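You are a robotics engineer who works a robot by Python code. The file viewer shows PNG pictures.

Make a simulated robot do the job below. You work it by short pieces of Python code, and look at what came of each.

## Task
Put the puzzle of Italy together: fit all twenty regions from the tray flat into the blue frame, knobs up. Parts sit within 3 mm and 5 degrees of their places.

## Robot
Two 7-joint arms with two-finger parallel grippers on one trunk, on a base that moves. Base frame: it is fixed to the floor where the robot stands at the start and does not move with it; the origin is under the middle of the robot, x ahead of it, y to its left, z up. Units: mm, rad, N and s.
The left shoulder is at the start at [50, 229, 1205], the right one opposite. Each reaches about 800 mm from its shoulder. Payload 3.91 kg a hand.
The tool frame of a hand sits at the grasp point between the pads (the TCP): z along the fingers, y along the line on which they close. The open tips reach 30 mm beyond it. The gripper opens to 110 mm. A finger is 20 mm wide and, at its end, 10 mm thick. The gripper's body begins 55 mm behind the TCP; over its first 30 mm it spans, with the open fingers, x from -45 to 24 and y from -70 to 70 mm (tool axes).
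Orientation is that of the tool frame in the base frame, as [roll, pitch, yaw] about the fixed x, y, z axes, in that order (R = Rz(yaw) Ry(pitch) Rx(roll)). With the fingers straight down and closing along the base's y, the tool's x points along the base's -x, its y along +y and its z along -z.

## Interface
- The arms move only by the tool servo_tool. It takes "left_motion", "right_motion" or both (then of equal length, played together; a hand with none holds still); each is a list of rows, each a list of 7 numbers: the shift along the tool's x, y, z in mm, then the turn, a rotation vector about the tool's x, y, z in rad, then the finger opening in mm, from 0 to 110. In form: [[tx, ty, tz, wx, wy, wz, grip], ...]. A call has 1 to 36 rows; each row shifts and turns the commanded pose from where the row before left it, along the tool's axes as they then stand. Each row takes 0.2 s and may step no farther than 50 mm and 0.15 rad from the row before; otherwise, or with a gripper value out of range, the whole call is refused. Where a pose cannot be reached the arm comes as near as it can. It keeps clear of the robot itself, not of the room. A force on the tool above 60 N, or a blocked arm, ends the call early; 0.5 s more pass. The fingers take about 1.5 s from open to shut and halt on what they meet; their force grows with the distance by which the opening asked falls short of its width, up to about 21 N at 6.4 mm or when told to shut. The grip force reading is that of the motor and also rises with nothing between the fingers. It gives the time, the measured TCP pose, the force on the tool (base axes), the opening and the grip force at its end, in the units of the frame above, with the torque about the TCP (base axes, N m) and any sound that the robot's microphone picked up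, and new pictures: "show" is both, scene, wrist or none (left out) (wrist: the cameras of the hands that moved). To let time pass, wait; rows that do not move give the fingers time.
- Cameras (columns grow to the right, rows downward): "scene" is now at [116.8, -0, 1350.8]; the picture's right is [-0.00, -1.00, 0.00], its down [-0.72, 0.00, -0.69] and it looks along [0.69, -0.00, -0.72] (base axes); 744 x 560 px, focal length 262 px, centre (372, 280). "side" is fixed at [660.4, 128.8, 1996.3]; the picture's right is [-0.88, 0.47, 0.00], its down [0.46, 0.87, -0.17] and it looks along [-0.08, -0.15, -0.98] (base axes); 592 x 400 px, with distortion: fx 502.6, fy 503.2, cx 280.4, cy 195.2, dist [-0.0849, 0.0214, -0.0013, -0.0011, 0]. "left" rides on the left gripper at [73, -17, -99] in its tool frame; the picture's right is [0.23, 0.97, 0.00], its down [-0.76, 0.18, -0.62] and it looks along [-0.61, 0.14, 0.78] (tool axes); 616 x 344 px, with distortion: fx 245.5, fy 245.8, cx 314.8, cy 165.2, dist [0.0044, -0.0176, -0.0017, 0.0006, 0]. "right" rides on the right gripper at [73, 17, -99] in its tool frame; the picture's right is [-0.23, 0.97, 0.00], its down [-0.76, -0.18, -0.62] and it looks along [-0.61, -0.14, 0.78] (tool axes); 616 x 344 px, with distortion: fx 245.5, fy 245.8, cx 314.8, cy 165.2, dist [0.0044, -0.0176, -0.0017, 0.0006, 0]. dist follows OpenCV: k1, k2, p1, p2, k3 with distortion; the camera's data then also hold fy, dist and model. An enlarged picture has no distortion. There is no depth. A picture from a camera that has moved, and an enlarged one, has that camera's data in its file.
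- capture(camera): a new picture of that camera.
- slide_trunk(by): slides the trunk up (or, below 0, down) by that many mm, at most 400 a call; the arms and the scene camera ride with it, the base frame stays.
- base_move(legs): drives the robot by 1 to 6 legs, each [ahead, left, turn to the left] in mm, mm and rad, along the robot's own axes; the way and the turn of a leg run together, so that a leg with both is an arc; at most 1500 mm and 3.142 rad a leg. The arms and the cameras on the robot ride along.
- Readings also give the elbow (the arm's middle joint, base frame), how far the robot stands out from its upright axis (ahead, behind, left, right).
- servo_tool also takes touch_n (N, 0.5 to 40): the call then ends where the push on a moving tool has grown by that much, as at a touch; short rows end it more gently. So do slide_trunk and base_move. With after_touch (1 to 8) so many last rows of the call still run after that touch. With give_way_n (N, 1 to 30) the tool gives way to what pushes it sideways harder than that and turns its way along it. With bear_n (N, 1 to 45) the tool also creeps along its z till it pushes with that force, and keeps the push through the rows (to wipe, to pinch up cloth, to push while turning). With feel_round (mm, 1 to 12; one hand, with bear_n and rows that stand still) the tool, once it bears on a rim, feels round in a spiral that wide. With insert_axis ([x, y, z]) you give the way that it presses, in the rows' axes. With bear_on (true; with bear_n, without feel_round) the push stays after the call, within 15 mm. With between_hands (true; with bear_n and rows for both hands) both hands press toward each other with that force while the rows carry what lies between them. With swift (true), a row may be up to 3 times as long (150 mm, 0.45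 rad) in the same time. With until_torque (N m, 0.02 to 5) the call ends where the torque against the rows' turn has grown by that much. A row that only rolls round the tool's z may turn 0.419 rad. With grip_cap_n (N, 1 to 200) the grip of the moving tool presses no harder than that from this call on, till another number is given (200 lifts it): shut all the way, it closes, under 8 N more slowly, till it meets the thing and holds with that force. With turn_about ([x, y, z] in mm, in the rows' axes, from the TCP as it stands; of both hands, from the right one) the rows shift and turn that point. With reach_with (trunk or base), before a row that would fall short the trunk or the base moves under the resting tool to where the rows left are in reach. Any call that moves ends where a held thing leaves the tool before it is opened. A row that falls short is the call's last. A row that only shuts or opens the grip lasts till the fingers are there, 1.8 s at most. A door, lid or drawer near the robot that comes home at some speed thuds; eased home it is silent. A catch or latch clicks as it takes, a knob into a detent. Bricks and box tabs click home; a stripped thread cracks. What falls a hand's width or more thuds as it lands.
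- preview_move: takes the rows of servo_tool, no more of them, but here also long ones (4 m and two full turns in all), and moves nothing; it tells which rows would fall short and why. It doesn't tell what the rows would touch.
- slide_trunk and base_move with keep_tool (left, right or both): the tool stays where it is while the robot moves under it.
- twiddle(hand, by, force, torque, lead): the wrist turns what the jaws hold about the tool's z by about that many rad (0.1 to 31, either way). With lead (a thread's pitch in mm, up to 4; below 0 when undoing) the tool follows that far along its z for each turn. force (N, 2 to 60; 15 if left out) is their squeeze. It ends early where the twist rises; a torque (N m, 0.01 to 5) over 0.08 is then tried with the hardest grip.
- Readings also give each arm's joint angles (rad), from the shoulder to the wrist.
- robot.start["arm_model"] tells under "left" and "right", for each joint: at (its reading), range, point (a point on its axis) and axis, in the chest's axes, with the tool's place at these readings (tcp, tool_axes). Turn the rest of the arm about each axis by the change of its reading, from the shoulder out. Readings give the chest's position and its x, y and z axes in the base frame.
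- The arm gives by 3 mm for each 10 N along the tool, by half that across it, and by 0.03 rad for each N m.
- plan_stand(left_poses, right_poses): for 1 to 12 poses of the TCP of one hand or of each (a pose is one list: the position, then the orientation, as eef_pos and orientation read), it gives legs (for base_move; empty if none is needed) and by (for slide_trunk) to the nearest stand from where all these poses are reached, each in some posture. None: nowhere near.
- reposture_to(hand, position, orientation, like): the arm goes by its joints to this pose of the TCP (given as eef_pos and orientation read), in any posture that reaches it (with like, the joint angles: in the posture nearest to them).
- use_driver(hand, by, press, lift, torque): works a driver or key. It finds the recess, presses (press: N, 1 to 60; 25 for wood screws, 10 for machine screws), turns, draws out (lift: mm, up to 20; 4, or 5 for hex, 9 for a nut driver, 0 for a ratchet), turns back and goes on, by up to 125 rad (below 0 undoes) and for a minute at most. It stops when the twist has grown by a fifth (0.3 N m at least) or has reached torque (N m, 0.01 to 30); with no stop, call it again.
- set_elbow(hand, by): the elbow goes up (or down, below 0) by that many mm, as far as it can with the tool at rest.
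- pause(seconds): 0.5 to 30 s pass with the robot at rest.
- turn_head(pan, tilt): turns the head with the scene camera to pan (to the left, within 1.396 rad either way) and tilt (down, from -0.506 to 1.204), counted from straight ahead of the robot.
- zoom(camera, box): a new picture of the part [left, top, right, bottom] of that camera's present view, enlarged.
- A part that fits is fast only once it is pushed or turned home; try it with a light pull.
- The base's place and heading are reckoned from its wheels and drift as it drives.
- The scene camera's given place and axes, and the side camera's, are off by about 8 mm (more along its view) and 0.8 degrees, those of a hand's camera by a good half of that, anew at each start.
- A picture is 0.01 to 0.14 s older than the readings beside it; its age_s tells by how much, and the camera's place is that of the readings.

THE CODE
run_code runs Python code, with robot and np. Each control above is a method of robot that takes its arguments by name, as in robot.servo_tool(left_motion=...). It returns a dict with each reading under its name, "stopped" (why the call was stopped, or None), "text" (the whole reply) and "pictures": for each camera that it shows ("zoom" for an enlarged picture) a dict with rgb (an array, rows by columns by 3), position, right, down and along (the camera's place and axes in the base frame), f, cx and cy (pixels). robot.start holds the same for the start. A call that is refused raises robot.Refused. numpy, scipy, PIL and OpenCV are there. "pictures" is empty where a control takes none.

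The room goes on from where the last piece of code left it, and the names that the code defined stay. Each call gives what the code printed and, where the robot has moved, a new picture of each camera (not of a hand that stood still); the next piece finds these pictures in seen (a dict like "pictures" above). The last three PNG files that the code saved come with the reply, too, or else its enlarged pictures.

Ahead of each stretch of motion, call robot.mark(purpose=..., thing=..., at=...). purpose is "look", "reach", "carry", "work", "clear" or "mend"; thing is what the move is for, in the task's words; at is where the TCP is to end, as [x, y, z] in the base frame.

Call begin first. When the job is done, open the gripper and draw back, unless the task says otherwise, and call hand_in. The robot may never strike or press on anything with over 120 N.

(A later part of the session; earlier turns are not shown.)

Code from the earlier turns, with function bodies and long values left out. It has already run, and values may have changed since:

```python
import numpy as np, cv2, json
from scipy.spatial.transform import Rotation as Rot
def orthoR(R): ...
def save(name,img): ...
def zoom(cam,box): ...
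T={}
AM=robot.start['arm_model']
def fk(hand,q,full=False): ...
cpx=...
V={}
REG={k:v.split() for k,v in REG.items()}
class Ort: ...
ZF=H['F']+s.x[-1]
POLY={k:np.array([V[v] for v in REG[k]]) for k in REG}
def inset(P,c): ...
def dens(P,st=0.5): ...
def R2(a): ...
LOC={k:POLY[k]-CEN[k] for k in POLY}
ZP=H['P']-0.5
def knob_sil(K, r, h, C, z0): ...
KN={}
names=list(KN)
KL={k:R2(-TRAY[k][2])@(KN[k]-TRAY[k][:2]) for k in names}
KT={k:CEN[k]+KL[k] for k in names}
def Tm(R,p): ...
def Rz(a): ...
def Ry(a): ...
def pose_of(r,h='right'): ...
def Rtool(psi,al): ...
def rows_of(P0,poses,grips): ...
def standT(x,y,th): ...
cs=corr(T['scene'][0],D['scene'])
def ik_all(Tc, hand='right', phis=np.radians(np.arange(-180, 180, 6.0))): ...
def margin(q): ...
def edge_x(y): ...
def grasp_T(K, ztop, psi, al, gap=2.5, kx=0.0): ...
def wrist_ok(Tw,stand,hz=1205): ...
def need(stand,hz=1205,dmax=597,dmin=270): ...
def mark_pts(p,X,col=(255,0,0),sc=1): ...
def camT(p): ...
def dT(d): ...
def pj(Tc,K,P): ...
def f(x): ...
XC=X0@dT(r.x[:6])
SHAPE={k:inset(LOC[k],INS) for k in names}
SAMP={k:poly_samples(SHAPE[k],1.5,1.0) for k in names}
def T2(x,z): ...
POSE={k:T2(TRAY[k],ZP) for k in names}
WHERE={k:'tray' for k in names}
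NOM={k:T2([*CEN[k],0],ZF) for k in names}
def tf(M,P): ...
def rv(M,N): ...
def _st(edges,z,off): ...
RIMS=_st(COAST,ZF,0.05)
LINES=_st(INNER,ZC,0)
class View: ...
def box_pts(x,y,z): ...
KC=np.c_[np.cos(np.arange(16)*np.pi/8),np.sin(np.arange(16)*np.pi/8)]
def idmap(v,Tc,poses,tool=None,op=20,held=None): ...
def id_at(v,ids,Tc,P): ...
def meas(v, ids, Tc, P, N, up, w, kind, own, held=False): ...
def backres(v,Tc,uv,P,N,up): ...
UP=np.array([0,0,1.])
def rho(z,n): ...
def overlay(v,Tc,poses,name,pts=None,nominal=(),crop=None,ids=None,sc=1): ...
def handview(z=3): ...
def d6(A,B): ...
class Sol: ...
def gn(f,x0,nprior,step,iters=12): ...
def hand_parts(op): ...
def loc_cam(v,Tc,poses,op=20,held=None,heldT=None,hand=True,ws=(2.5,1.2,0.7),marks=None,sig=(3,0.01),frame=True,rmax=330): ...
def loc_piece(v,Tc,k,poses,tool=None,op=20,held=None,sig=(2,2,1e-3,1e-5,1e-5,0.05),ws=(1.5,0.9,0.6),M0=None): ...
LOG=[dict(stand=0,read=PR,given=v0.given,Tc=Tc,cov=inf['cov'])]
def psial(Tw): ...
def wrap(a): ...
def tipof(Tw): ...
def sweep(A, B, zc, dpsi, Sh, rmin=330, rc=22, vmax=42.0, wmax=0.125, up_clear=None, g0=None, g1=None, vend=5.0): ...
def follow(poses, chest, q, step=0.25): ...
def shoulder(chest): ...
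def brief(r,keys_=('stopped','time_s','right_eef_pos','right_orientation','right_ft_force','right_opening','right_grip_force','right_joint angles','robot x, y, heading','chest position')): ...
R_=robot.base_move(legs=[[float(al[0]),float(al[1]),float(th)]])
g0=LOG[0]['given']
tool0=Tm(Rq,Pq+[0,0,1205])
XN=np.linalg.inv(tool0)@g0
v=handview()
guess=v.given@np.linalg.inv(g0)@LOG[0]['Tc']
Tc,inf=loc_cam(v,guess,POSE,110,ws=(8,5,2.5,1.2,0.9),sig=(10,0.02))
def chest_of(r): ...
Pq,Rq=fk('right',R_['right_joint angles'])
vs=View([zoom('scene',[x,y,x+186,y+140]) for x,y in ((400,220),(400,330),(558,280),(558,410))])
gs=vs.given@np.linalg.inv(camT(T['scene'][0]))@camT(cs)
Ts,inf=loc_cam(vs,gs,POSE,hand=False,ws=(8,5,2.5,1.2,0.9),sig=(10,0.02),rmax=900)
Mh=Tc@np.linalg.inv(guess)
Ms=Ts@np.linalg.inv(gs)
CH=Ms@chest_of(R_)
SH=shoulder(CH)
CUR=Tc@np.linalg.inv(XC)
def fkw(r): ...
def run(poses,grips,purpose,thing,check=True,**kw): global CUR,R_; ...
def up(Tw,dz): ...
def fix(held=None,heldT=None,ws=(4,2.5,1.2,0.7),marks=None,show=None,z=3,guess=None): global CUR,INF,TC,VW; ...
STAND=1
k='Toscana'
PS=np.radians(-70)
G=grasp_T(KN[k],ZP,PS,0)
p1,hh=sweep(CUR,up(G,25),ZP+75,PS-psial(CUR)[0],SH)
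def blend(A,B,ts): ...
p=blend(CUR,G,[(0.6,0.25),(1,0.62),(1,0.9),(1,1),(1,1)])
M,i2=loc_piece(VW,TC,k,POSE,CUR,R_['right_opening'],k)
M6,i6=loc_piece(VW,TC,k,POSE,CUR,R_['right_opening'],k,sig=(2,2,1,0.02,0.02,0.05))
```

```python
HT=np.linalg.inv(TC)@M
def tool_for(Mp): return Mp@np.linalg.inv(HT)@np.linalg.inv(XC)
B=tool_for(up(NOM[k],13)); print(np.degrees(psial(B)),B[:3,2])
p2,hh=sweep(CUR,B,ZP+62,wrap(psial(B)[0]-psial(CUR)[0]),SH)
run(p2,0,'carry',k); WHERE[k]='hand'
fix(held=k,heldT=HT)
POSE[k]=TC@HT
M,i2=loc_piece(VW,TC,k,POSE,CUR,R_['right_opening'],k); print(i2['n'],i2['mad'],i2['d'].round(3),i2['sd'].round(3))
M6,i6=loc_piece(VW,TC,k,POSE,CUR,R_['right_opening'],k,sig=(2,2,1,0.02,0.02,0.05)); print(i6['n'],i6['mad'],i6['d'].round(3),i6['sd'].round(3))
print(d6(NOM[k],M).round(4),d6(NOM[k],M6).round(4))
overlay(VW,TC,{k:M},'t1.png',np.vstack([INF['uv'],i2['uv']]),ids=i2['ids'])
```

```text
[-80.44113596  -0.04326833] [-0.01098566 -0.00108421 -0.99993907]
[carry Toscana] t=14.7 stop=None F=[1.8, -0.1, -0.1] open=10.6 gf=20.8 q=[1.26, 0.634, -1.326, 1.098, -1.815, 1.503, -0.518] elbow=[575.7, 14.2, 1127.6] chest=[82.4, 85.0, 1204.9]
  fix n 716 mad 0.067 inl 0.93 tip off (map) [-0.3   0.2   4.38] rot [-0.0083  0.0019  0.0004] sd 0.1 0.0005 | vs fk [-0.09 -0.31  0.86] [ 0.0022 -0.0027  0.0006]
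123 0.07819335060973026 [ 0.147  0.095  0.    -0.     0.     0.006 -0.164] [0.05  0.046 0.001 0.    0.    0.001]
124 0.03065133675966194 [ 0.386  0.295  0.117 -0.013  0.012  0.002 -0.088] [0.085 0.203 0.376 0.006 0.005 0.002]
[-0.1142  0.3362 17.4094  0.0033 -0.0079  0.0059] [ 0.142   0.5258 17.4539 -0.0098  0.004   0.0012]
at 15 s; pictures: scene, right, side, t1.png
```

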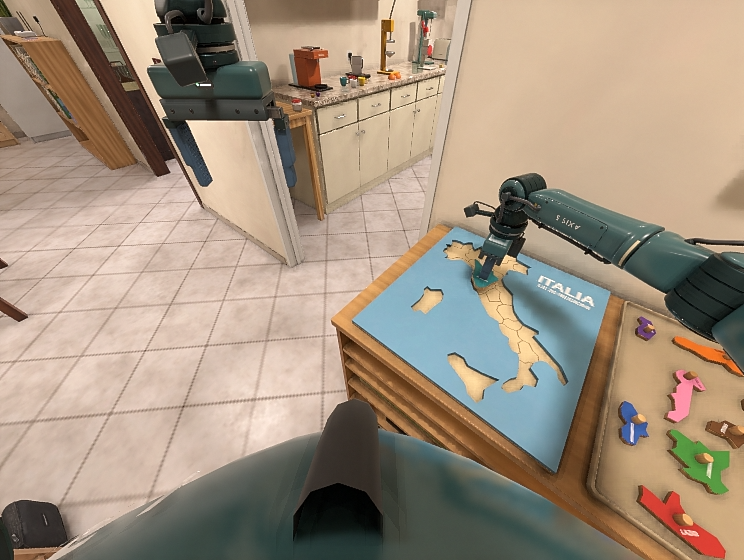

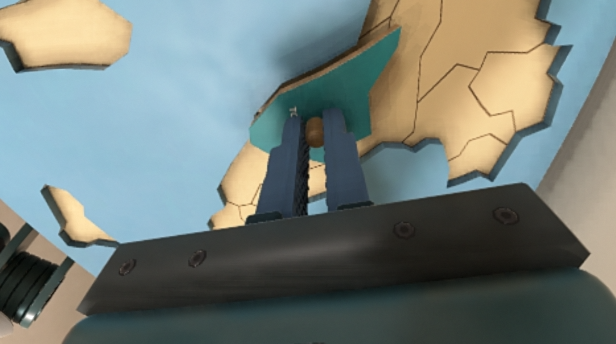

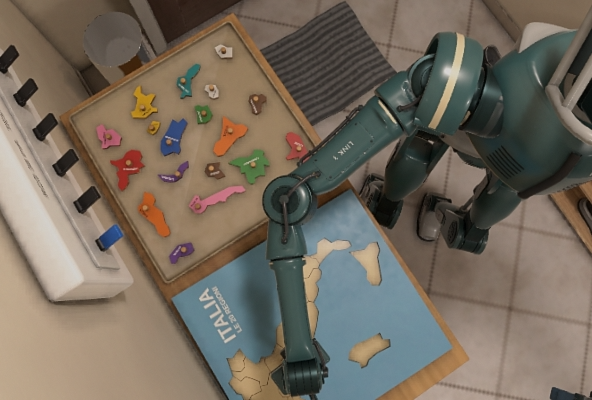

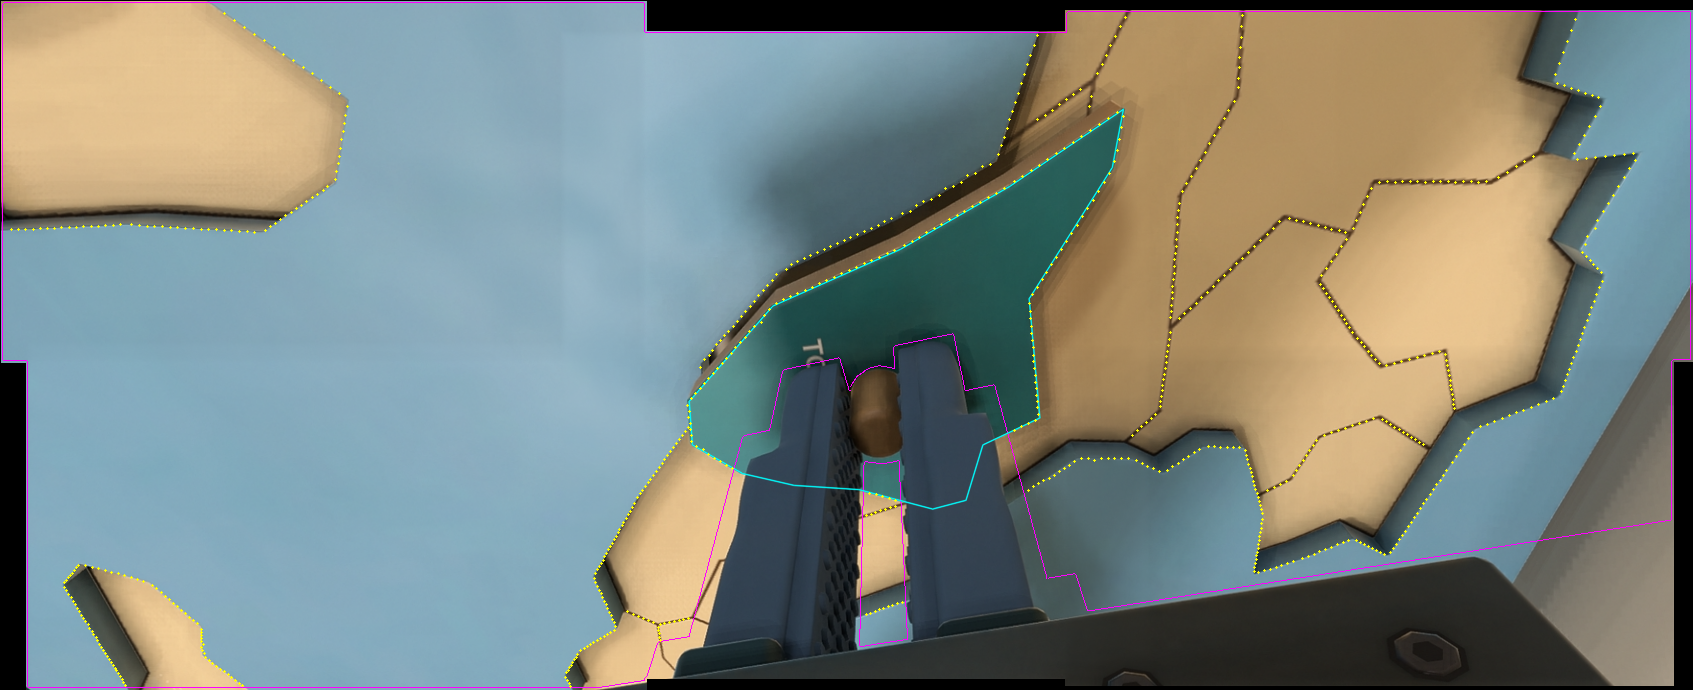

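```python
XCi=np.linalg.inv(XC)
def fkl(L):
    Pq,Rq=fk('right',L['q']); C=CH.copy(); C[2,3]=L['chest'][2,3]; return C@Tm(Rq,Pq)
def wd(A,B): return np.r_[tipof(B)-tipof(A),Rot.from_matrix(B[:3,:3]@A[:3,:3].T).as_rotvec()]
C=fkl(LOG[1]); print('start',wd(C,LOG[1]['Tc']@XCi).round(4),C[:3,2])
for a,b in zip(LOG[1:],LOG[2:]):
    Dl=np.linalg.inv(a['Tc']@XCi)@b['cmd']; C=C@Dl
    print('chain: fk-cmd',wd(C,fkl(b)).round(4),' reset: fk-cmd',wd(fkl(a)@Dl,fkl(b)).round(4),' cam-fk',wd(fkl(b),b['Tc']@XCi).round(4))
def loc_piece_mv(views,k,poses,tool,op,M0,sig=(2,2,1,0.02,0.02,0.05),ws=(1.2,0.8,0.6),held=True):
    poses=dict(poses); M=poses[k].copy(); sig=np.array(sig); A=Tm(np.eye(3),[*KL[k],0]); Ai=np.linalg.inv(A); x=np.zeros(6+len(views))
    for w in ws:
        poses[k]=M; ob=[]
        for v,Tc in views:
            ids=idmap(v,Tc,poses,tool,op,k if held else None); pxmm=np.linalg.norm(M[:3,3]-Tc[:3,3])/v.K[0]
            i,uv=meas(v,ids,Tc,tf(M,SAMP[k][0]),rv(M,SAMP[k][1]),M[:3,2],max(w,2.5*pxmm),'piece',10+names.index(k),held)
            ob.append((v,Tc,i,uv,0.1*max(1,pxmm/0.25)*max(1,w/1.0)))
        def f(y):
            Mm=M0@A@dT(y[:6]*sig)@Ai
            return np.concatenate([(backres(v,Tc,uv,tf(Mm,SAMP[k][0][i]),rv(Mm,SAMP[k][1][i]),Mm[:3,2])+y[6+j]*sg)/sg for j,(v,Tc,i,uv,sg) in enumerate(ob)]+[y*2])
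        r=gn(f,x,len(x),0.003); x=r.x; M=M0@A@dT(x[:6]*sig)@Ai
    out=[];o=0
    for v,Tc,i,uv,sg in ob:
        e=r.fun[o:o+len(i)]*sg;o+=len(i); out.append((len(i),round(float(np.median(np.abs(e))),3) if len(i) else 0))
    return M,dict(fit=out,sd=np.sqrt(np.diag(r.cov)*4)[:6]*sig,d=np.r_[x[:6]*sig,x[6:]],uv=[o[3] for o in ob])
TS=Ts.copy(); GS=vs.given.copy()
def sceneview(P,two=True):
    global TS,GS
    c=pj(TS,(261.9,372,280),np.asarray(P,float))
    bx=[[c[0]-62,c[1]-46.5,c[0]+62,c[1]+46.5]]
    if two:
        for Q in ([560,140,ZF],[520,250,ZF],[770,340,ZF]):
            c2=pj(TS,(261.9,372,280),np.array(Q))
            if np.abs(c2-c).max()>35: bx.append([c2[0]-62,c2[1]-46.5,c2[0]+62,c2[1]+46.5])
    bx=[np.array(b)+np.tile([max(0,-b[0])+min(0,744-b[2]),max(0,-b[1])+min(0,560-b[3])],2) for b in bx]
    v=View([zoom('scene',b) for b in bx]); return v
def loc_other(v,g,tool,op,held,ws=(2.5,1.5,1.0),sig=(1.5,0.002)):
    T0=g.copy(); Tc=g.copy()
    for w in ws:
        ids=idmap(v,Tc,POSE,tool,op,held); Ps=[];Ns=[];Us=[]
        for P,N,kd,own in [(RIMS[0],RIMS[1],'rim',1),(LINES[0],LINES[1],'line',2)]+[(tf(POSE[n],SAMP[n][0]),rv(POSE[n],SAMP[n][1]),'piece',10+names.index(n)) for n in names if WHERE[n]=='frame']:
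            i,uv=meas(v,ids,Tc,P,N,UP,max(w,1.4) if kd=='line' else w,kd,own); Ps.append(P[i]);Ns.append(N[i]);Us.append(uv)
        P,N,Uv=np.vstack(Ps),np.vstack(Ns),np.vstack(Us); sg=0.15*max(1,w/1.2)
        f=lambda x:np.r_[backres(v,T0@dT(x),Uv,P,N,UP)/sg,2*x[:3]/sig[0],2*x[3:]/sig[1]]
        r=gn(f,d6(T0,Tc),6,[.01,.01,.01,1e-4,1e-4,1e-4]); Tc=T0@dT(r.x)
    return Tc,dict(n=len(Uv),mad=float(np.median(np.abs(r.fun[:-6]))*sg),uv=Uv,d=r.x)
vS=sceneview(POSE[k][:3,3]); TS2,iS=loc_other(vS,TS,CUR,10.6,k); print(iS['n'],iS['mad'],iS['d'].round(4))
Mv,iv=loc_piece_mv([(VW,TC),(vS,TS2)],k,POSE,CUR,10.6,POSE[k]); print(iv['fit'],iv['d'].round(3),iv['sd'].round(3)); print(d6(NOM[k],Mv).round(4))
overlay(vS,TS2,{k:Mv},'t1.png',np.vstack([iS['uv'],iv['uv'][1]]))
```

```text
start [-0.5195 -0.1577  2.0906  0.0024 -0.0023 -0.0008] [ 0.00010864 -0.00175618 -0.99999845]
chain: fk-cmd [ 0.4377  1.1794 -0.8154  0.0031 -0.0048 -0.0008]  reset: fk-cmd [ 0.4377  1.1794 -0.8154  0.0031 -0.0048 -0.0008]  cam-fk [-1.2857 -0.5718  1.2218 -0.0032 -0.0014 -0.0034]
chain: fk-cmd [ 0.7703  1.5856 -0.5957  0.0005  0.0005  0.002 ]  reset: fk-cmd [ 0.2154  0.3306  0.2184 -0.0026  0.0053  0.0029]  cam-fk [-0.9731 -0.3731  1.1454 -0.0038  0.0039 -0.0031]
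chain: fk-cmd [ 0.3161  1.6067  1.1204  0.0031 -0.0051 -0.0008]  reset: fk-cmd [ 0.8397 -0.3223  1.4679  0.0026 -0.0056 -0.0029]  cam-fk [-0.0926 -0.3141  0.9602 -0.0031  0.0017 -0.0006]
1638 0.04281946529044138 [ 0.3011 -0.3114 -0.2582  0.0001 -0.0005  0.0002]
[(123, 0.062), (133, 0.105)] [ 0.048  0.265  0.232  0.002  0.002  0.004 -1.287  0.079] [0.058 0.039 0.081 0.003 0.002 0.001]
[-0.2052  0.5006 17.6433  0.0049 -0.0058  0.0036]
at 15 s; pictures: t1.png
```

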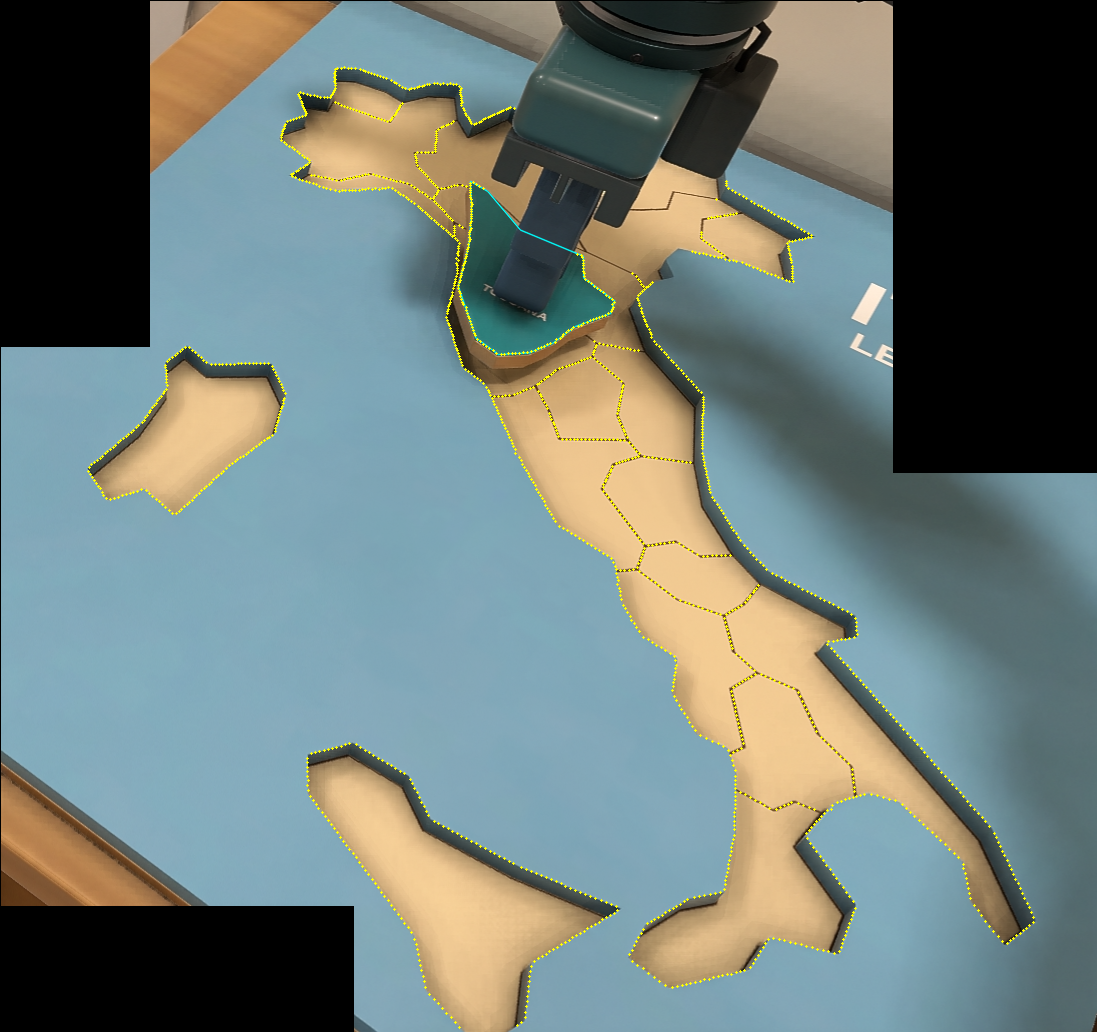

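```python
CMD=C.copy()
for L,Cc in zip(LOG[2:],[None]*3): pass
C2=fkl(LOG[1]); ERRS=[]
for a,b in zip(LOG[1:],LOG[2:]):
    C2=C2@np.linalg.inv(a['Tc']@XCi)@b['cmd']; b['chain']=C2.copy(); ERRS.append((tipof(C2),wd(C2,b['Tc']@XCi),STAND))
for e in ERRS: print(e[0].round(),e[1].round(4))
def sub_err(B,e):
    R=Rot.from_rotvec(-e[3:]).as_matrix()@B[:3,:3]; return Tm(R,tipof(B)-e[:3]-25*R[:,2])
def pred_err(B):
    E=[e for e in ERRS if e[2]==STAND]; P=np.array([e[0][:2] for e in E]); Y=np.array([e[1] for e in E]); p=tipof(B)[:2]
    w=np.exp(-np.linalg.norm(P-p,axis=1)/250)*0.93**np.arange(len(E))[::-1]; A=np.c_[np.ones(len(P)),(P-p)/300]
    out=np.linalg.solve(A.T@(A*w[:,None])+np.diag([0,.05,.05])*w.sum(),A.T@(Y*w[:,None]))[0]
    out[3:]=(Y[:,3:]*w[:,None]).sum(0)/w.sum(); return out
def run(poses,grips,purpose,thing,check=True,far=None,**kw):
    global CUR,R_,CMD
    if np.isscalar(grips): grips=[grips]*len(poses)
    e0=wd(CMD,CUR); hh=np.zeros(len(poses)) if far is None else far; e1=e0 if far is None else pred_err(poses[-1])
    cp=[sub_err(B,e0+(e1-e0)*h) for B,h in zip(poses,hh)]
    rows=rows_of(CMD,cp,grips); a=np.array(rows)
    assert len(rows)<=36 and np.linalg.norm(a[:,:3],axis=1).max()<50 and np.linalg.norm(a[:,3:6],axis=1).max()<0.15,(len(rows),np.linalg.norm(a[:,:3],axis=1).max(),np.linalg.norm(a[:,3:6],axis=1).max())
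    if check:
        t=robot.preview_move(right_motion=rows)['text']
        if 'every row' not in t: raise RuntimeError(t)
    robot.mark(purpose=purpose,thing=thing,at=[round(float(x),1) for x in poses[-1][:3,3]])
    R_=robot.servo_tool(right_motion=rows,**kw); CUR=poses[-1].copy(); CMD=cp[-1].copy()
    print(f"[{purpose} {thing}] t={R_['time_s']} stop={R_['stopped']} F={R_['right_ft_force']} open={R_['right_opening']} gf={R_['right_grip_force']} q={R_['right_joint angles']} elbow={R_['right_elbow']} chest={R_['chest position']}")
    return R_
def fkw(r):
    Pq,Rq=fk('right',r['right_joint angles']); C=CH.copy(); C[2,3]=r['chest position'][2]; return C@Tm(Rq,Pq)
def fix(held=None,heldT=None,ws=(3,2,1.2,0.7),marks=None,show=None,z=3,log=True,sig=(2.5,0.005)):
    global CUR,VW,TC,INF
    VW=handview(z); g=CUR@XC
    if R_['stopped']: g=fkw(R_)@XC; g[2,3]+=1
    TC,INF=loc_cam(VW,g,POSE,R_['right_opening'],held,heldT,ws=ws,sig=sig,marks=marks)
    new=TC@XCi; sd=np.sqrt(np.diag(INF['cov']))
    print('  fix n',INF['n'],'mad %.3f inl %.2f'%(INF['mad'],INF['inl']),'off plan',wd(CUR,new).round(4),'sd',sd[:3].max().round(2),sd[3:].max().round(4),'| cam-fk',wd(fkw(R_),new).round(4))
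    LOG.append(dict(stand=STAND,read=pose_of(R_),given=VW.given,Tc=TC,cov=INF['cov'],q=R_['right_joint angles'],chest=chest_of(R_),cmd=CUR.copy(),chain=CMD.copy(),F=R_['right_ft_force']))
    CUR=new
    if log and not R_['stopped']: ERRS.append((tipof(CMD),wd(CMD,CUR),STAND))
    if show: overlay(VW,TC,{},show,INF['uv'],ids=INF['ids'])
HT=np.linalg.inv(TC)@Mv
B=tool_for(up(NOM[k],-0.5)); dz=tipof(CUR)[2]-tipof(B)[2]; print(dz,wd(CUR,B).round(4))
hts=[14,10.5,8.5,6.5,4,2,0.7,0]
p=blend(CUR,B,[(min(1,0.7*(j+1)),1-h/dz) for j,h in enumerate(hts)])
run(p,0,'carry',k,touch_n=5); print(R_['text'][:300])
fix(held=k,heldT=HT,ws=(1.5,0.9,0.6),log=False)
POSE[k]=TC@HT
vS=sceneview(POSE[k][:3,3]); TS2,iS=loc_other(vS,TS2,CUR,10.6,k)
Mv,iv=loc_piece_mv([(VW,TC),(vS,TS2)],k,POSE,CUR,10.6,POSE[k]); print(iv['fit'],iv['d'].round(3),iv['sd'].round(3)); print(d6(NOM[k],Mv).round(4))
overlay(VW,TC,{k:Mv},'t1.png',np.vstack([INF['uv'],iv['uv'][0]]))
```

```text
[ 521. -350.  896.] [-0.848   0.6076  0.4064 -0.0002 -0.0061 -0.0042]
[ 521. -350.  872.] [-0.2028  1.2126  0.5497 -0.0032  0.0045 -0.001 ]
[695. 288. 890.] [ 0.2235  1.2926  2.0806  0.0001 -0.0034 -0.0014]
18.113145384169 [  0.2357  -0.4559 -18.1131  -0.0049   0.0058  -0.0036]
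[carry Toscana] t=16.6 stop=None F=[0.9, 0.4, 4.8] open=10.6 gf=21.3 q=[1.236, 0.621, -1.332, 1.066, -1.819, 1.473, -0.536] elbow=[572.4, 16.2, 1121.2] chest=[82.2, 85.0, 1205.0]
time_s: 16.6
left_eef_pos: [305.1, 540.1, 1198.2]
left_orientation: [3.141, 0.0, -2.363]
left_ft_force: [0.7, 1.1, 0.1]
left_moment: [0.02, 0.04, 0.01]
left_opening: 109.9
left_grip_force: 0.1
left_joint angles: [2.318, 0.536, -2.084, 1.518, -0.944, 1.543, -2.335]
left_elbow: [4.2, 531.2, 1382.8]
ri
  fix n 531 mad 0.056 inl 0.96 off plan [ 0.0708 -0.3109  1.6457  0.0029  0.0018  0.0032] sd 0.1 0.0006 | cam-fk [-0.3913 -0.4464  1.2677 -0.0039  0.0039 -0.002 ]
[(123, 0.056), (130, 0.085)] [-0.063 -0.103 -0.029 -0.    -0.    -0.002 -0.459  0.339] [0.042 0.037 0.076 0.003 0.003 0.001]
[-0.0064 -0.3905  1.1217  0.0026  0.0014  0.0008]
at 17 s; pictures: scene, right, side, t1.png
```

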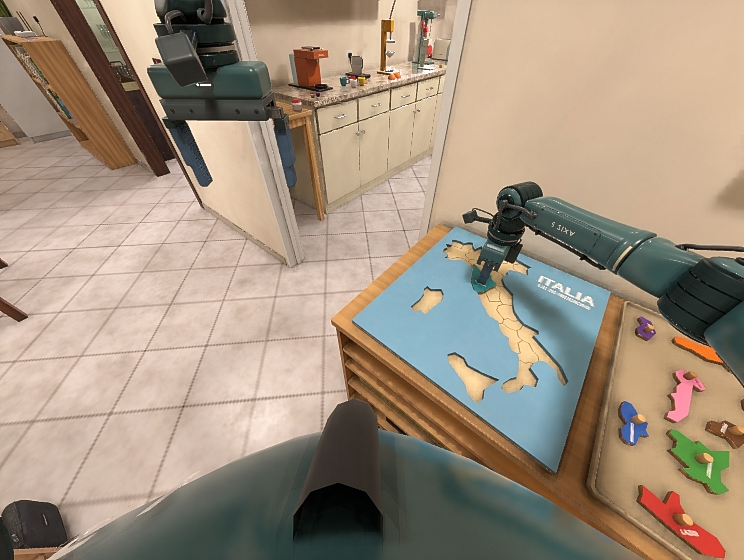

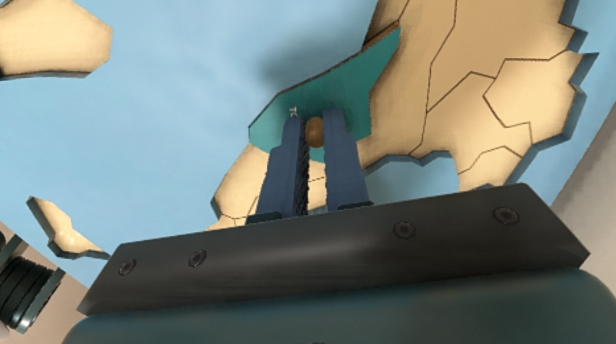

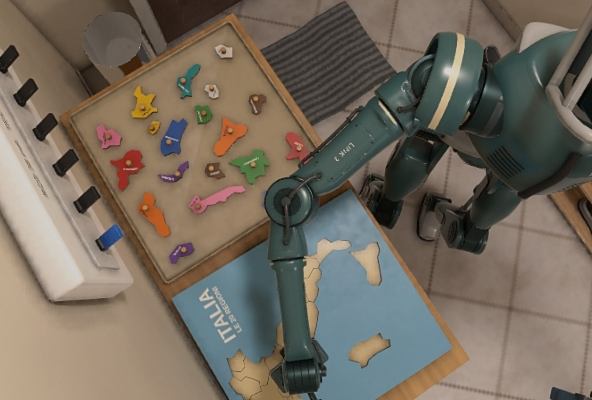

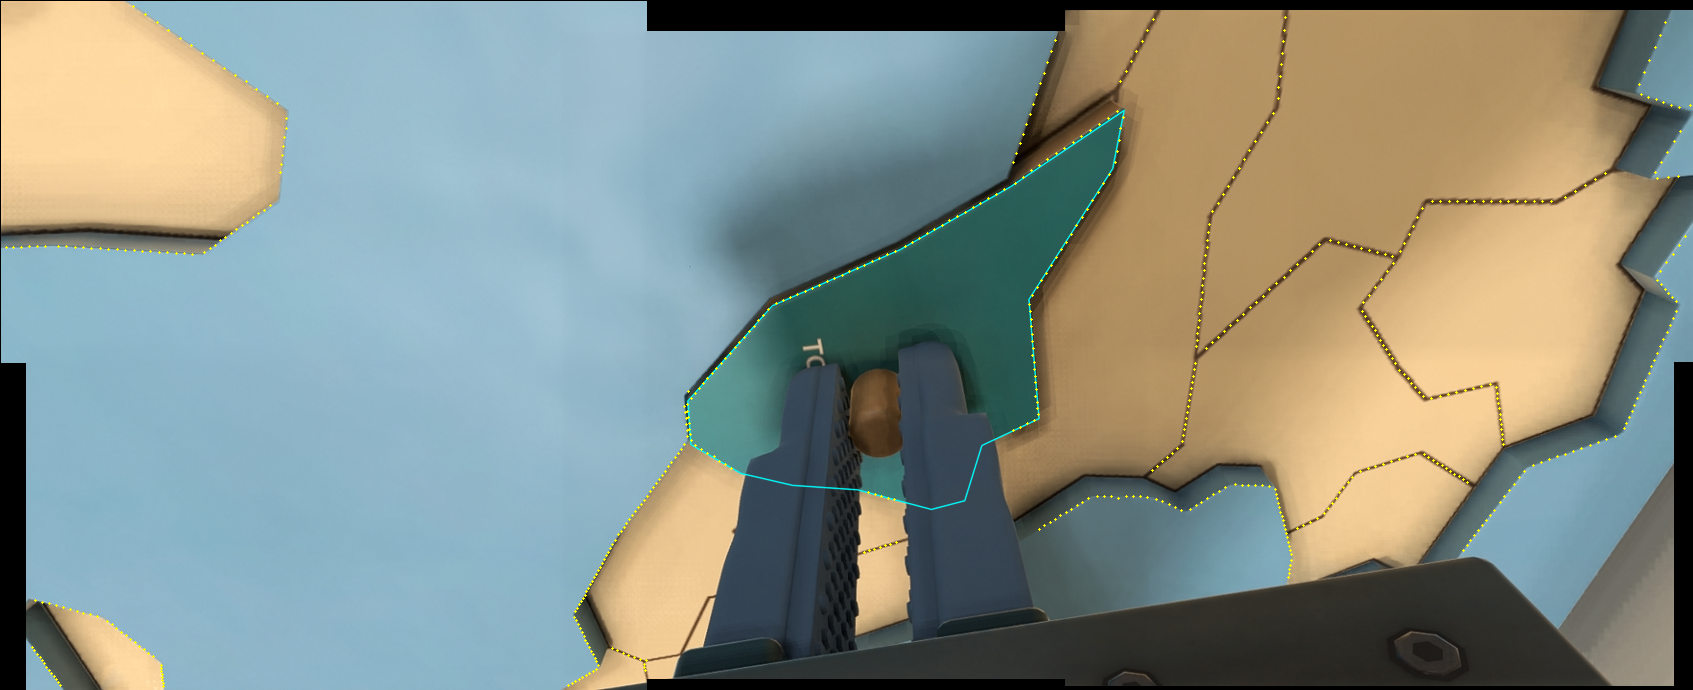

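```python
ZT=ZF+1.1; SEAT={n:up(NOM[n],1.1) for n in names}
def flat(M,z): return T2([M[0,3],M[1,3],np.arctan2(M[1,0],M[0,0])],z)
def release(k,Mp,target=None,op=22,rise=26):
    # Mp: measured pose of the seated piece; the first row takes off the push and the last fraction of a millimetre
    target=SEAT[k] if target is None else target
    Mf=flat(Mp,Mp[2,3]); tg=flat(target,Mp[2,3]); B=tg@np.linalg.inv(Mf)@CUR
    far=np.linalg.norm(tf(tg,SHAPE[k])-tf(Mf,SHAPE[k]),axis=1).max()
    load=max(0,R_['right_ft_force'][2]-0.5)/3.3
    if far<0.3: B=CUR.copy(); tg=Mf
    B=up(B,load*0.9)
    p=([B] if far>=0.3 else [])+[B]+[up(B,rise*t) for t in (0.12,0.45,0.82,1)]
    run(p,([0] if far>=0.3 else [])+[op]*5,'clear',k,check=False)
    POSE[k]=flat(tg,ZT); WHERE[k]='frame'
def survey(show=None):
    # place of every seated piece near the hand, from the hand camera
    fix(marks=[],ws=(2.5,1.2,0.7),log=False)
    for n in names:
        if WHERE[n]!='frame': continue
        M,i=loc_piece(VW,TC,n,POSE,CUR,R_['right_opening'],None,sig=(0.7,0.7,1e-3,1e-5,1e-5,0.02),ws=(0.9,0.6))
        if i['n']>=35 and i['sd'][:2].max()<0.12 and np.linalg.norm(M[:3,3]-TC[:3,3])<240:
            POSE[n]=M; d=d6(SEAT[n],M); print('   ',n,'n',i['n'],'mad %.3f'%i['mad'],'dx %.2f dy %.2f deg %.2f'%(d[0],d[1],np.degrees(d[5])),'max %.2f'%np.linalg.norm(tf(M,SHAPE[n])-tf(SEAT[n],SHAPE[n]),axis=1).max(),'bias %.2f'%i['d'][6])
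    if show: overlay(VW,TC,{n:POSE[n] for n in names if WHERE[n]=='frame'},show)
release(k,Mv); survey('t1.png')
HANDPTS=np.vstack([box_pts((-47,26),(-66,66),(-55,-110)),box_pts((-62,-40),(-30,30),(-60,-125)),box_pts((45,112),(-15,55),(-80,-150))]+[np.c_[55*KC,np.full(16,z)] for z in (-120,-190,-240)])
def finger_pts(op): return np.array([[x,sg*y,z] for sg in (1,-1) for x in np.linspace(-10,10,7) for y in (op/2,op/2+5,op/2+11) for z in np.arange(30,8,-3.)])
FP=finger_pts(23)
def knob_clear(Tw,k,ztop,where):
    P=tf(Tw,FP); P=P[P[:,2]<ztop+17]; o=[tf(POSE[n],KL[n])[:2] for n in names if n!=k and WHERE[n]==where]
    return min([np.linalg.norm(P[:,:2]-c,axis=1).min()-6 for c in o]+[50])
def wall_clear(Tw):
    P=tf(Tw,HANDPTS); d=905-0.1*P[:,1]-P[:,0]; pan=(P[:,1]<45)&(P[:,2]>1180); d[pan]-=48; return d.min()
_v=View.__new__(View); _v.K=(245.5,314.8,165.2); _mask=np.zeros((344,616),np.uint8)
for Bx in hand_parts(10.6):
    c=tf(XCi,Bx); Bx=Bx[c[:,2]>3]; cv2.fillPoly(_mask,[cv2.convexHull(np.round(np.clip(pj(XC,_v.K,Bx),-1e4,1e4)).astype(np.int32))],1)
_mask[215:]=1; _mask[:12]=1; _mask=cv2.dilate(_mask,np.ones((5,5),np.uint8))
def vis_sd(k,G):
    M=np.linalg.inv(G)@POSE[k]; P,N,_=SAMP[k]; uv=np.round(pj(XC,_v.K,tf(M,P))).astype(int); ok=(uv[:,0]>=30)&(uv[:,0]<586)&(uv[:,1]>=0)&(uv[:,1]<344); ok[ok]=_mask[uv[ok,1],uv[ok,0]]==0
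    J=np.c_[N,P[:,0]*N[:,1]-P[:,1]*N[:,0]][ok]; Cv=np.linalg.inv(J.T@J/0.09+np.diag([1,1,2500.]))
    return max(np.sqrt(np.trace(Jv@Cv@Jv.T)) for Jv in [np.array([[1,0,-p[1]],[0,1,p[0]]]) for p in SHAPE[k]])
def q7est(Tw):
    W=Tw[:3,3]-190*Tw[:3,2]-SH; r=np.linalg.norm(W); fa=np.arctan2(W[1],W[0])+np.arccos(min(r/611,1))*0.95
    return fa-psial(Tw)[0]-np.pi*0.97
def options(k,top=4,psi_prev=None,als=(0,10,-10,15,-15,20,-20,25,-25,30,-30),dmax=592):
    out=[]; psi_prev=psial(CUR)[0] if psi_prev is None else psi_prev; th=np.arctan2(CH[1,0],CH[0,0]); turn=-np.arctan2(POSE[k][1,0],POSE[k][0,0]); K=tf(POSE[k],KL[k])[:2]
    for al in als:
        for psd in range(-300,70,10):
            psi=np.radians(psd); G=grasp_T(K,ZP,psi,np.radians(al)); Pl=grasp_T(KT[k],ZT,psi+turn,np.radians(al)); c=abs(al)*0.06; ok=True; q7=[];dd=[];azs=[]
            for Tw,ps_ in ((G,psi),(Pl,psi+turn)):
                W=Tw[:3,3]-190*Tw[:3,2]-SH; d=np.linalg.norm(W); d2=np.linalg.norm(W+[0,0,50]); az=np.degrees(np.arctan2(W[1],W[0])-th)
                ok&=(d<dmax+8)&(d2>250)&(az>-122)&(az<30); c+=max(0,d-570)*0.06+max(0,290-d2)*0.03+max(0,-az-100)*0.04
                q=np.arctan2(W[1],W[0])+np.arccos(min(d/611,1))*0.95-ps_-np.pi*0.97; q7.append(q); dd.append(d); azs.append(az); ok&=abs(q)<2.55
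            if not ok: continue
            wc=min(wall_clear(G),wall_clear(up(G,50)),wall_clear(Pl)); kc=min(knob_clear(Pl,k,ZT,'frame'),knob_clear(G,k,ZP,'tray'))
            if wc<14 or kc<2.5: continue
            vs_=vis_sd(k,G); off=R2(-psi)@(POSE[k][:2,3]-K)
            c+=max(0,30-wc)*0.04+max(0,7-kc)*0.3+vs_*6+abs(psi-psi_prev)*0.35+abs(off[0])*0.03+sum(max(0,abs(q)-2) for q in q7)
            out.append((round(c,2),psd,al,dict(d=np.round(dd).tolist(),az=np.round(azs).tolist(),q7=np.round(q7,1).tolist(),wall=round(wc),knob=round(kc,1),vis=round(vs_,2))))
    out.sort(key=lambda o:o[0]); return out[:top]
print(q7est(CUR),R_['right_joint angles'][6],[(round(q7est(L['chain']),2),L['q'][6]) for L in LOG[2:4]])
for n in names:
    if WHERE[n]=='tray': print(n,options(n,1))
```

```text
[clear Toscana] t=18.4 stop=None F=[-0.4, -0.8, 0.2] open=21.8 gf=0.1 q=[1.274, 0.634, -1.321, 1.093, -1.801, 1.529, -0.525] elbow=[575.1, 16.6, 1134.1] chest=[82.3, 85.0, 1204.9]
  fix n 780 mad 0.061 inl 0.96 off plan [-0.5361 -0.5231 -1.7526 -0.0039  0.0063  0.0013] sd 0.1 0.0005 | cam-fk [-0.1527 -0.1768  1.4891 -0.003   0.0026 -0.0008]
    Toscana n 134 mad 0.047 dx -0.06 dy -0.41 deg 0.10 max 0.49 bias -0.05
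-0.5210471645287913 -0.525 [(np.float64(-1.92), -1.845), (np.float64(-1.94), -1.847)]
Marche [(np.float64(2.0), -40, 10, {'d': [519.0, 474.0], 'az': [-41.0, -9.0], 'q7': [-1.8, -1.8], 'wall': 27, 'knob': np.float64(38.3), 'vis': np.float64(0.14)})]
Emilia [(np.float64(2.91), -20, 20, {'d': [525.0, 561.0], 'az': [-55.0, -3.0], 'q7': [-2.4, -1.3], 'wall': 30, 'knob': np.float64(29.7), 'vis': np.float64(0.09)})]
Piemonte []
Trentino [(np.float64(4.94), -40, 30, {'d': [568.0, 591.0], 'az': [-71.0, -5.0], 'q7': [-2.5, -1.8], 'wall': 28, 'knob': 50, 'vis': np.float64(0.16)})]
Puglia [(np.float64(0.69), -90, 0, {'d': [481.0, 409.0], 'az': [-53.0, -16.0], 'q7': [-1.0, -1.3], 'wall': 73, 'knob': 50, 'vis': np.float64(0.1)})]
Liguria [(np.float64(2.51), -70, -20, {'d': [558.0, 561.0], 'az': [-69.0, -1.0], 'q7': [-1.9, 0.6], 'wall': 46, 'knob': np.float64(48.2), 'vis': np.float64(0.17)})]
Sardegna [(np.float64(0.68), -60, 0, {'d': [525.0, 498.0], 'az': [-72.0, 9.0], 'q7': [-2.0, 0.2], 'wall': 96, 'knob': np.float64(39.1), 'vis': np.float64(0.08)})]
Aosta []
Veneto [(np.float64(1.88), -80, 15, {'d': [559.0, 566.0], 'az': [-76.0, -9.0], 'q7': [-1.8, -2.1], 'wall': 52, 'knob': np.float64(35.8), 'vis': np.float64(0.11)})]
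Friuli [(np.float64(2.75), -110, 20, {'d': [444.0, 566.0], 'az': [-53.0, -13.0], 'q7': [-0.6, -2.0], 'wall': 25, 'knob': np.float64(49.9), 'vis': np.float64(0.18)})]
Abruzzo [(np.float64(1.21), -80, 0, {'d': [452.0, 464.0], 'az': [-81.0, -11.0], 'q7': [-1.6, 0.2], 'wall': 129, 'knob': np.float64(36.4), 'vis': np.float64(0.18)})]
Calabria [(np.float64(0.58), -80, 0, {'d': [519.0, 312.0], 'az': [-89.0, -14.0], 'q7': [-1.9, 0.7], 'wall': 203, 'knob': np.float64(43.9), 'vis': np.float64(0.09)})]
Campania [(np.float64(0.73), -80, 0, {'d': [325.0, 402.0], 'az': [-47.0, -11.0], 'q7': [-0.7, -1.0], 'wall': 207, 'knob': 50, 'vis': np.float64(0.1)})]
Lombardia [(np.float64(2.49), -90, -30, {'d': [394.0, 567.0], 'az': [-78.0, -2.0], 'q7': [-1.2, 1.1], 'wall': 35, 'knob': 50, 'vis': np.float64(0.09)})]
Sicilia [(np.float64(0.79), -80, 0, {'d': [388.0, 300.0], 'az': [-76.0, 6.0], 'q7': [-1.4, -0.6], 'wall': 230, 'knob': 50, 'vis': np.float64(0.08)})]
Molise [(np.float64(1.65), -160, 0, {'d': [451.0, 427.0], 'az': [-90.0, -13.0], 'q7': [-0.3, 0.7], 'wall': 134, 'knob': np.float64(39.7), 'vis': np.float64(0.18)})]
Basilicata [(np.float64(1.08), -80, 0, {'d': [346.0, 362.0], 'az': [-90.0, -16.0], 'q7': [-1.5, 0.1], 'wall': 227, 'knob': 50, 'vis': np.float64(0.16)})]
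Umbria [(np.float64(1.4), -90, 0, {'d': [465.0, 509.0], 'az': [-102.0, -9.0], 'q7': [-1.8, -1.5], 'wall': 129, 'knob': np.float64(13.6), 'vis': np.float64(0.2)})]
Lazio [(np.float64(2.32), -50, -20, {'d': [306.0, 440.0], 'az': [-74.0, -15.0], 'q7': [-1.7, -0.3], 'wall': 176, 'knob': np.float64(45.1), 'vis': np.float64(0.13)})]
at 18 s; pictures: scene, right, side, t1.png
```

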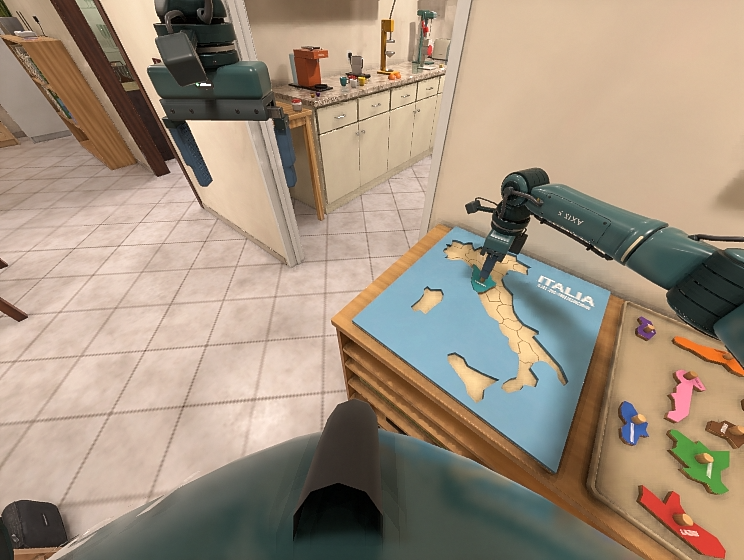

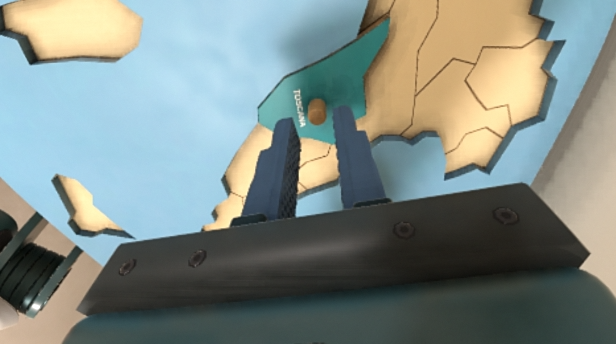

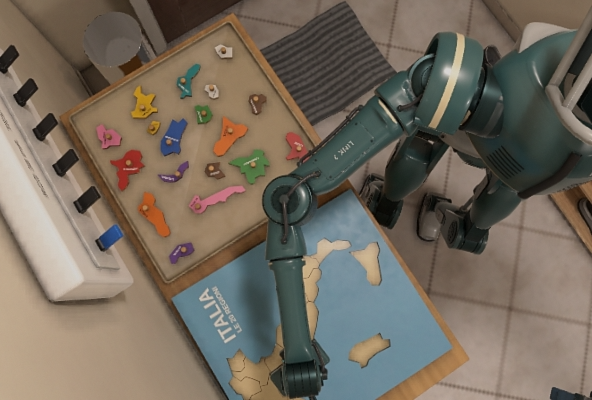

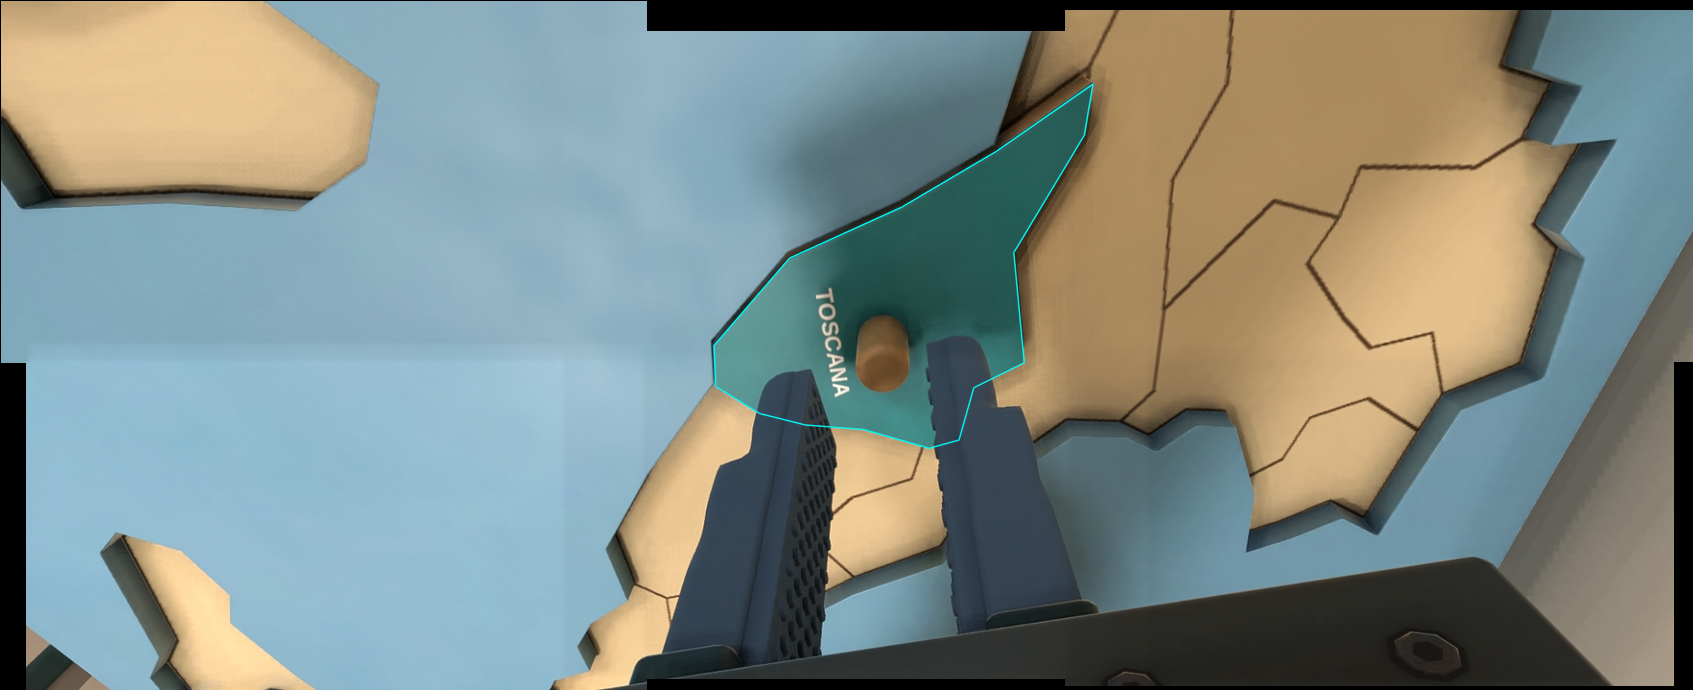

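```python
def camfk():
    # mean offset of the camera-measured tool from the joint readings, in tool axes (turn) and map axes (shift)
    Ls=[L for L in LOG if L['stand']==STAND and 'chain' in L and L.get('good',True)]
    rot=np.mean([d6(fkl(L),L['Tc']@XCi)[3:] for L in Ls],0); return rot,Ls
def fk_guess():
    rot,Ls=camfk(); F=fkw(R_); p=tipof(F)
    w=np.array([np.exp(-np.linalg.norm(tipof(fkl(L))-p)/150) for L in Ls]); dp=np.array([wd(fkl(L),L['Tc']@XCi)[:3] for L in Ls])
    R=F[:3,:3]@Rot.from_rotvec(rot).as_matrix(); return Tm(R,p+(dp*w[:,None]).sum(0)/w.sum()-25*R[:,2])
def fix(held=None,heldT=None,ws=(2.5,1.5,0.9,0.6),marks=None,show=None,z=3,log=True,sig=(1.0,0.002)):
    global CUR,VW,TC,INF
    VW=handview(z); g=fk_guess()
    TC,INF=loc_cam(VW,g@XC,POSE,R_['right_opening'],held,heldT,ws=ws,sig=sig,marks=marks)
    new=TC@XCi; sd=np.sqrt(np.diag(INF['cov']))
    print('  fix n',INF['n'],'mad %.3f inl %.2f'%(INF['mad'],INF['inl']),'off plan',wd(CUR,new).round(4),'sd',sd[:3].max().round(2),'| vs guess',wd(g,new).round(4))
    LOG.append(dict(stand=STAND,read=pose_of(R_),given=VW.given,Tc=TC,cov=INF['cov'],q=R_['right_joint angles'],chest=chest_of(R_),cmd=CUR.copy(),chain=CMD.copy(),F=R_['right_ft_force'],good=INF['n']>100))
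    CUR=new
    if log and not R_['stopped']: ERRS.append((tipof(CMD),wd(CMD,CUR),STAND))
    if show: overlay(VW,TC,{},show,INF['uv'],ids=INF['ids'])
def pick(k,psd,ald=0,zc=55,psi_from=None):
    global HT,PSU
    psi=np.radians(psd); G=grasp_T(tf(POSE[k],KL[k])[:2],ZP,psi,np.radians(ald))
    p0=psial(CUR)[0]; p0=p0+2*np.pi*np.round((PSU-p0)/(2*np.pi))
    p,hh=sweep(CUR,G,ZP+zc,psi-p0,SH,rc=20)
    g=[26 if h>0 else 22 for h in hh]; g=[26]*len(p)
    run(p+[G],g+[0],'reach',k,far=np.r_[hh,1]); PSU=psi
    assert not R_['stopped'] and 9.5<R_['right_opening']<12,'grip'
    fix(marks=[n for n in names if n!=k],held=k,heldT=np.linalg.inv(fk_guess()@XC)@POSE[k])
    M,i=loc_piece(VW,TC,k,POSE,CUR,R_['right_opening'],k,ws=(2,1.2,0.8,0.6)); HT=np.linalg.inv(TC)@M; WHERE[k]='hand'; POSE[k]=M
    print('  in hand n',i['n'],'mad %.3f'%i['mad'],'moved',i['d'][[0,1,5]].round(3),'knob in tool',tf(np.linalg.inv(CUR)@M,KL[k]).round(2))
def gaps(k,M):
    # least distance of the piece's outline to the rim and to each seated piece (negative: overlap)
    out={}; P=tf(M,dens(inset(LOC[k],0.62),0.7))[:,:2]
    for nm,Q,sg in OBST(k):
        d=sdist(P,Q)*sg
        if d.min()<5: out[nm]=round(float(d.min()),2)
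    return out
def sdist(P,Q):
    # signed distance to polygon Q, positive outside
    A=Q;Bq=np.roll(Q,-1,0); e=Bq-A; t=np.clip(((P[:,None]-A)*e).sum(2)/(e*e).sum(1),0,1); d=np.linalg.norm(P[:,None]-A-t[...,None]*e,axis=2).min(1)
    c=((A[:,1]>P[:,None,1])!=(Bq[:,1]>P[:,None,1]))&(P[:,None,0]<A[:,0]+(P[:,None,1]-A[:,1])*e[:,0]/np.where(e[:,1]==0,1e-9,e[:,1]))
    return np.where(c.sum(1)%2==1,-d,d)
MAIN=np.array([V[f'c{i}'] for i in range(len(cpx))])
def OBST(k):
    o=[('rim',POLY[k] if k in('Sardegna','Sicilia') else MAIN,-1)]
    return o+[(n,tf(POSE[n],inset(LOC[n],0.62))[:,:2],1) for n in names if n!=k and WHERE[n]=='frame' and set(REG[n])&set(REG[k])]
def measure(k,show='t1.png',log=True,sig=(1.5,1.5,0.7,0.012,0.012,0.03)):
    global HT,TS2,MV
    fix(held=k,heldT=HT,marks=[],log=log); POSE[k]=TC@HT; op=R_['right_opening']
    vS=sceneview(POSE[k][:3,3]); g=TS2.copy(); g[2,3]+=R_['chest position'][2]-CHZ[0]; CHZ[0]=R_['chest position'][2]
    TS2,iS=loc_other(vS,g,CUR,op,k,ws=(3,2,1.3,1.0))
    MV,iv=loc_piece_mv([(VW,TC),(vS,TS2)],k,POSE,CUR,op,POSE[k],sig=sig); POSE[k]=MV; HT=np.linalg.inv(TC)@MV; d=d6(SEAT[k],MV)
    print('  scene n',iS['n'],'mad %.3f'%iS['mad'],'| piece',iv['fit'],'slip',iv['d'][:6].round(3),'sd',iv['sd'][[0,1,2,5]].round(3))
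    print('  %s: dx %.2f dy %.2f dz %.2f tilt %.4f %.4f deg %.2f'%(k,*d[:5],np.degrees(d[5])),'gaps',gaps(k,MV))
    if show:
        c=VW.uv(TC,MV[:3,3]).astype(int); a=overlay(VW,TC,{k:MV},None,np.vstack([INF['uv'],iv['uv'][0]]),crop=(max(c[0]-400,0),40,max(c[0]-400,0)+800,600))
        c=vS.uv(TS2,MV[:3,3]).astype(int); b=overlay(vS,TS2,{k:MV},None,None,crop=(c[0]-180,c[1]-140,c[0]+180,c[1]+140),sc=2)
        b=cv2.copyMakeBorder(b,0,max(0,a.shape[0]-b.shape[0]),0,0,cv2.BORDER_CONSTANT)[:a.shape[0]]; save(show,np.hstack([a,b]))
    return d
CHZ=[1205.0]
def carry(k,hover=11.5,zc=60,target=None):
    global PSU
    B=tool_for(up(SEAT[k] if target is None else target,hover)); dps=wrap(psial(B)[0]-psial(CUR)[0])
    p,hh=sweep(CUR,B,ZP+zc,dps,SH); run(p,0,'carry',k,far=hh); PSU+=dps
    assert not R_['stopped']
PSU=psial(CUR)[0]
k='Sardegna'; pick(k,-60); carry(k); measure(k)
```

```text
[reach Sardegna] t=23.7 stop=None F=[-0.3, -0.5, 0.6] open=10.6 gf=21.3 q=[0.97, 1.773, -1.592, 1.199, -1.197, 1.059, -1.993] elbow=[468.1, -283.7, 1226.1] chest=[81.2, 84.6, 1203.1]
  fix n 560 mad 0.106 inl 0.83 off plan [ 0.0693 -0.3962 -0.503   0.0019  0.0034 -0.0013] sd 0.07 | vs guess [ 0.2081 -0.1035 -0.4192  0.0007  0.0004 -0.001 ]
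  in hand n 122 mad 0.130 moved [ 0.028  0.116 -0.002] knob in tool [ 0.47  0.16 32.  ]
[carry Sardegna] t=29.0 stop=None F=[1.0, -0.3, -0.2] open=10.8 gf=20.9 q=[1.196, 0.522, -1.323, 1.393, -1.892, 1.555, 0.213] elbow=[558.7, 43.0, 1110.2] chest=[82.5, 85.9, 1204.6]
  fix n 224 mad 0.061 inl 0.83 off plan [-0.7604 -1.5054 -0.9321  0.0023  0.0066  0.0043] sd 0.16 | vs guess [ 0.1938 -0.0014 -0.0146 -0.0018 -0.0017  0.0014]
  scene n 1512 mad 0.045 | piece [(122, 0.067), (118, 0.138)] slip [ 0.381  0.717  1.15  -0.    -0.     0.005] sd [0.04  0.039 0.095 0.001]
  Sardegna: dx -0.43 dy -0.92 dz 11.82 tilt 0.0018 0.0066 deg 0.51 gaps {'rim': -0.82}
at 29 s; pictures: scene, right, side, t1.png
```

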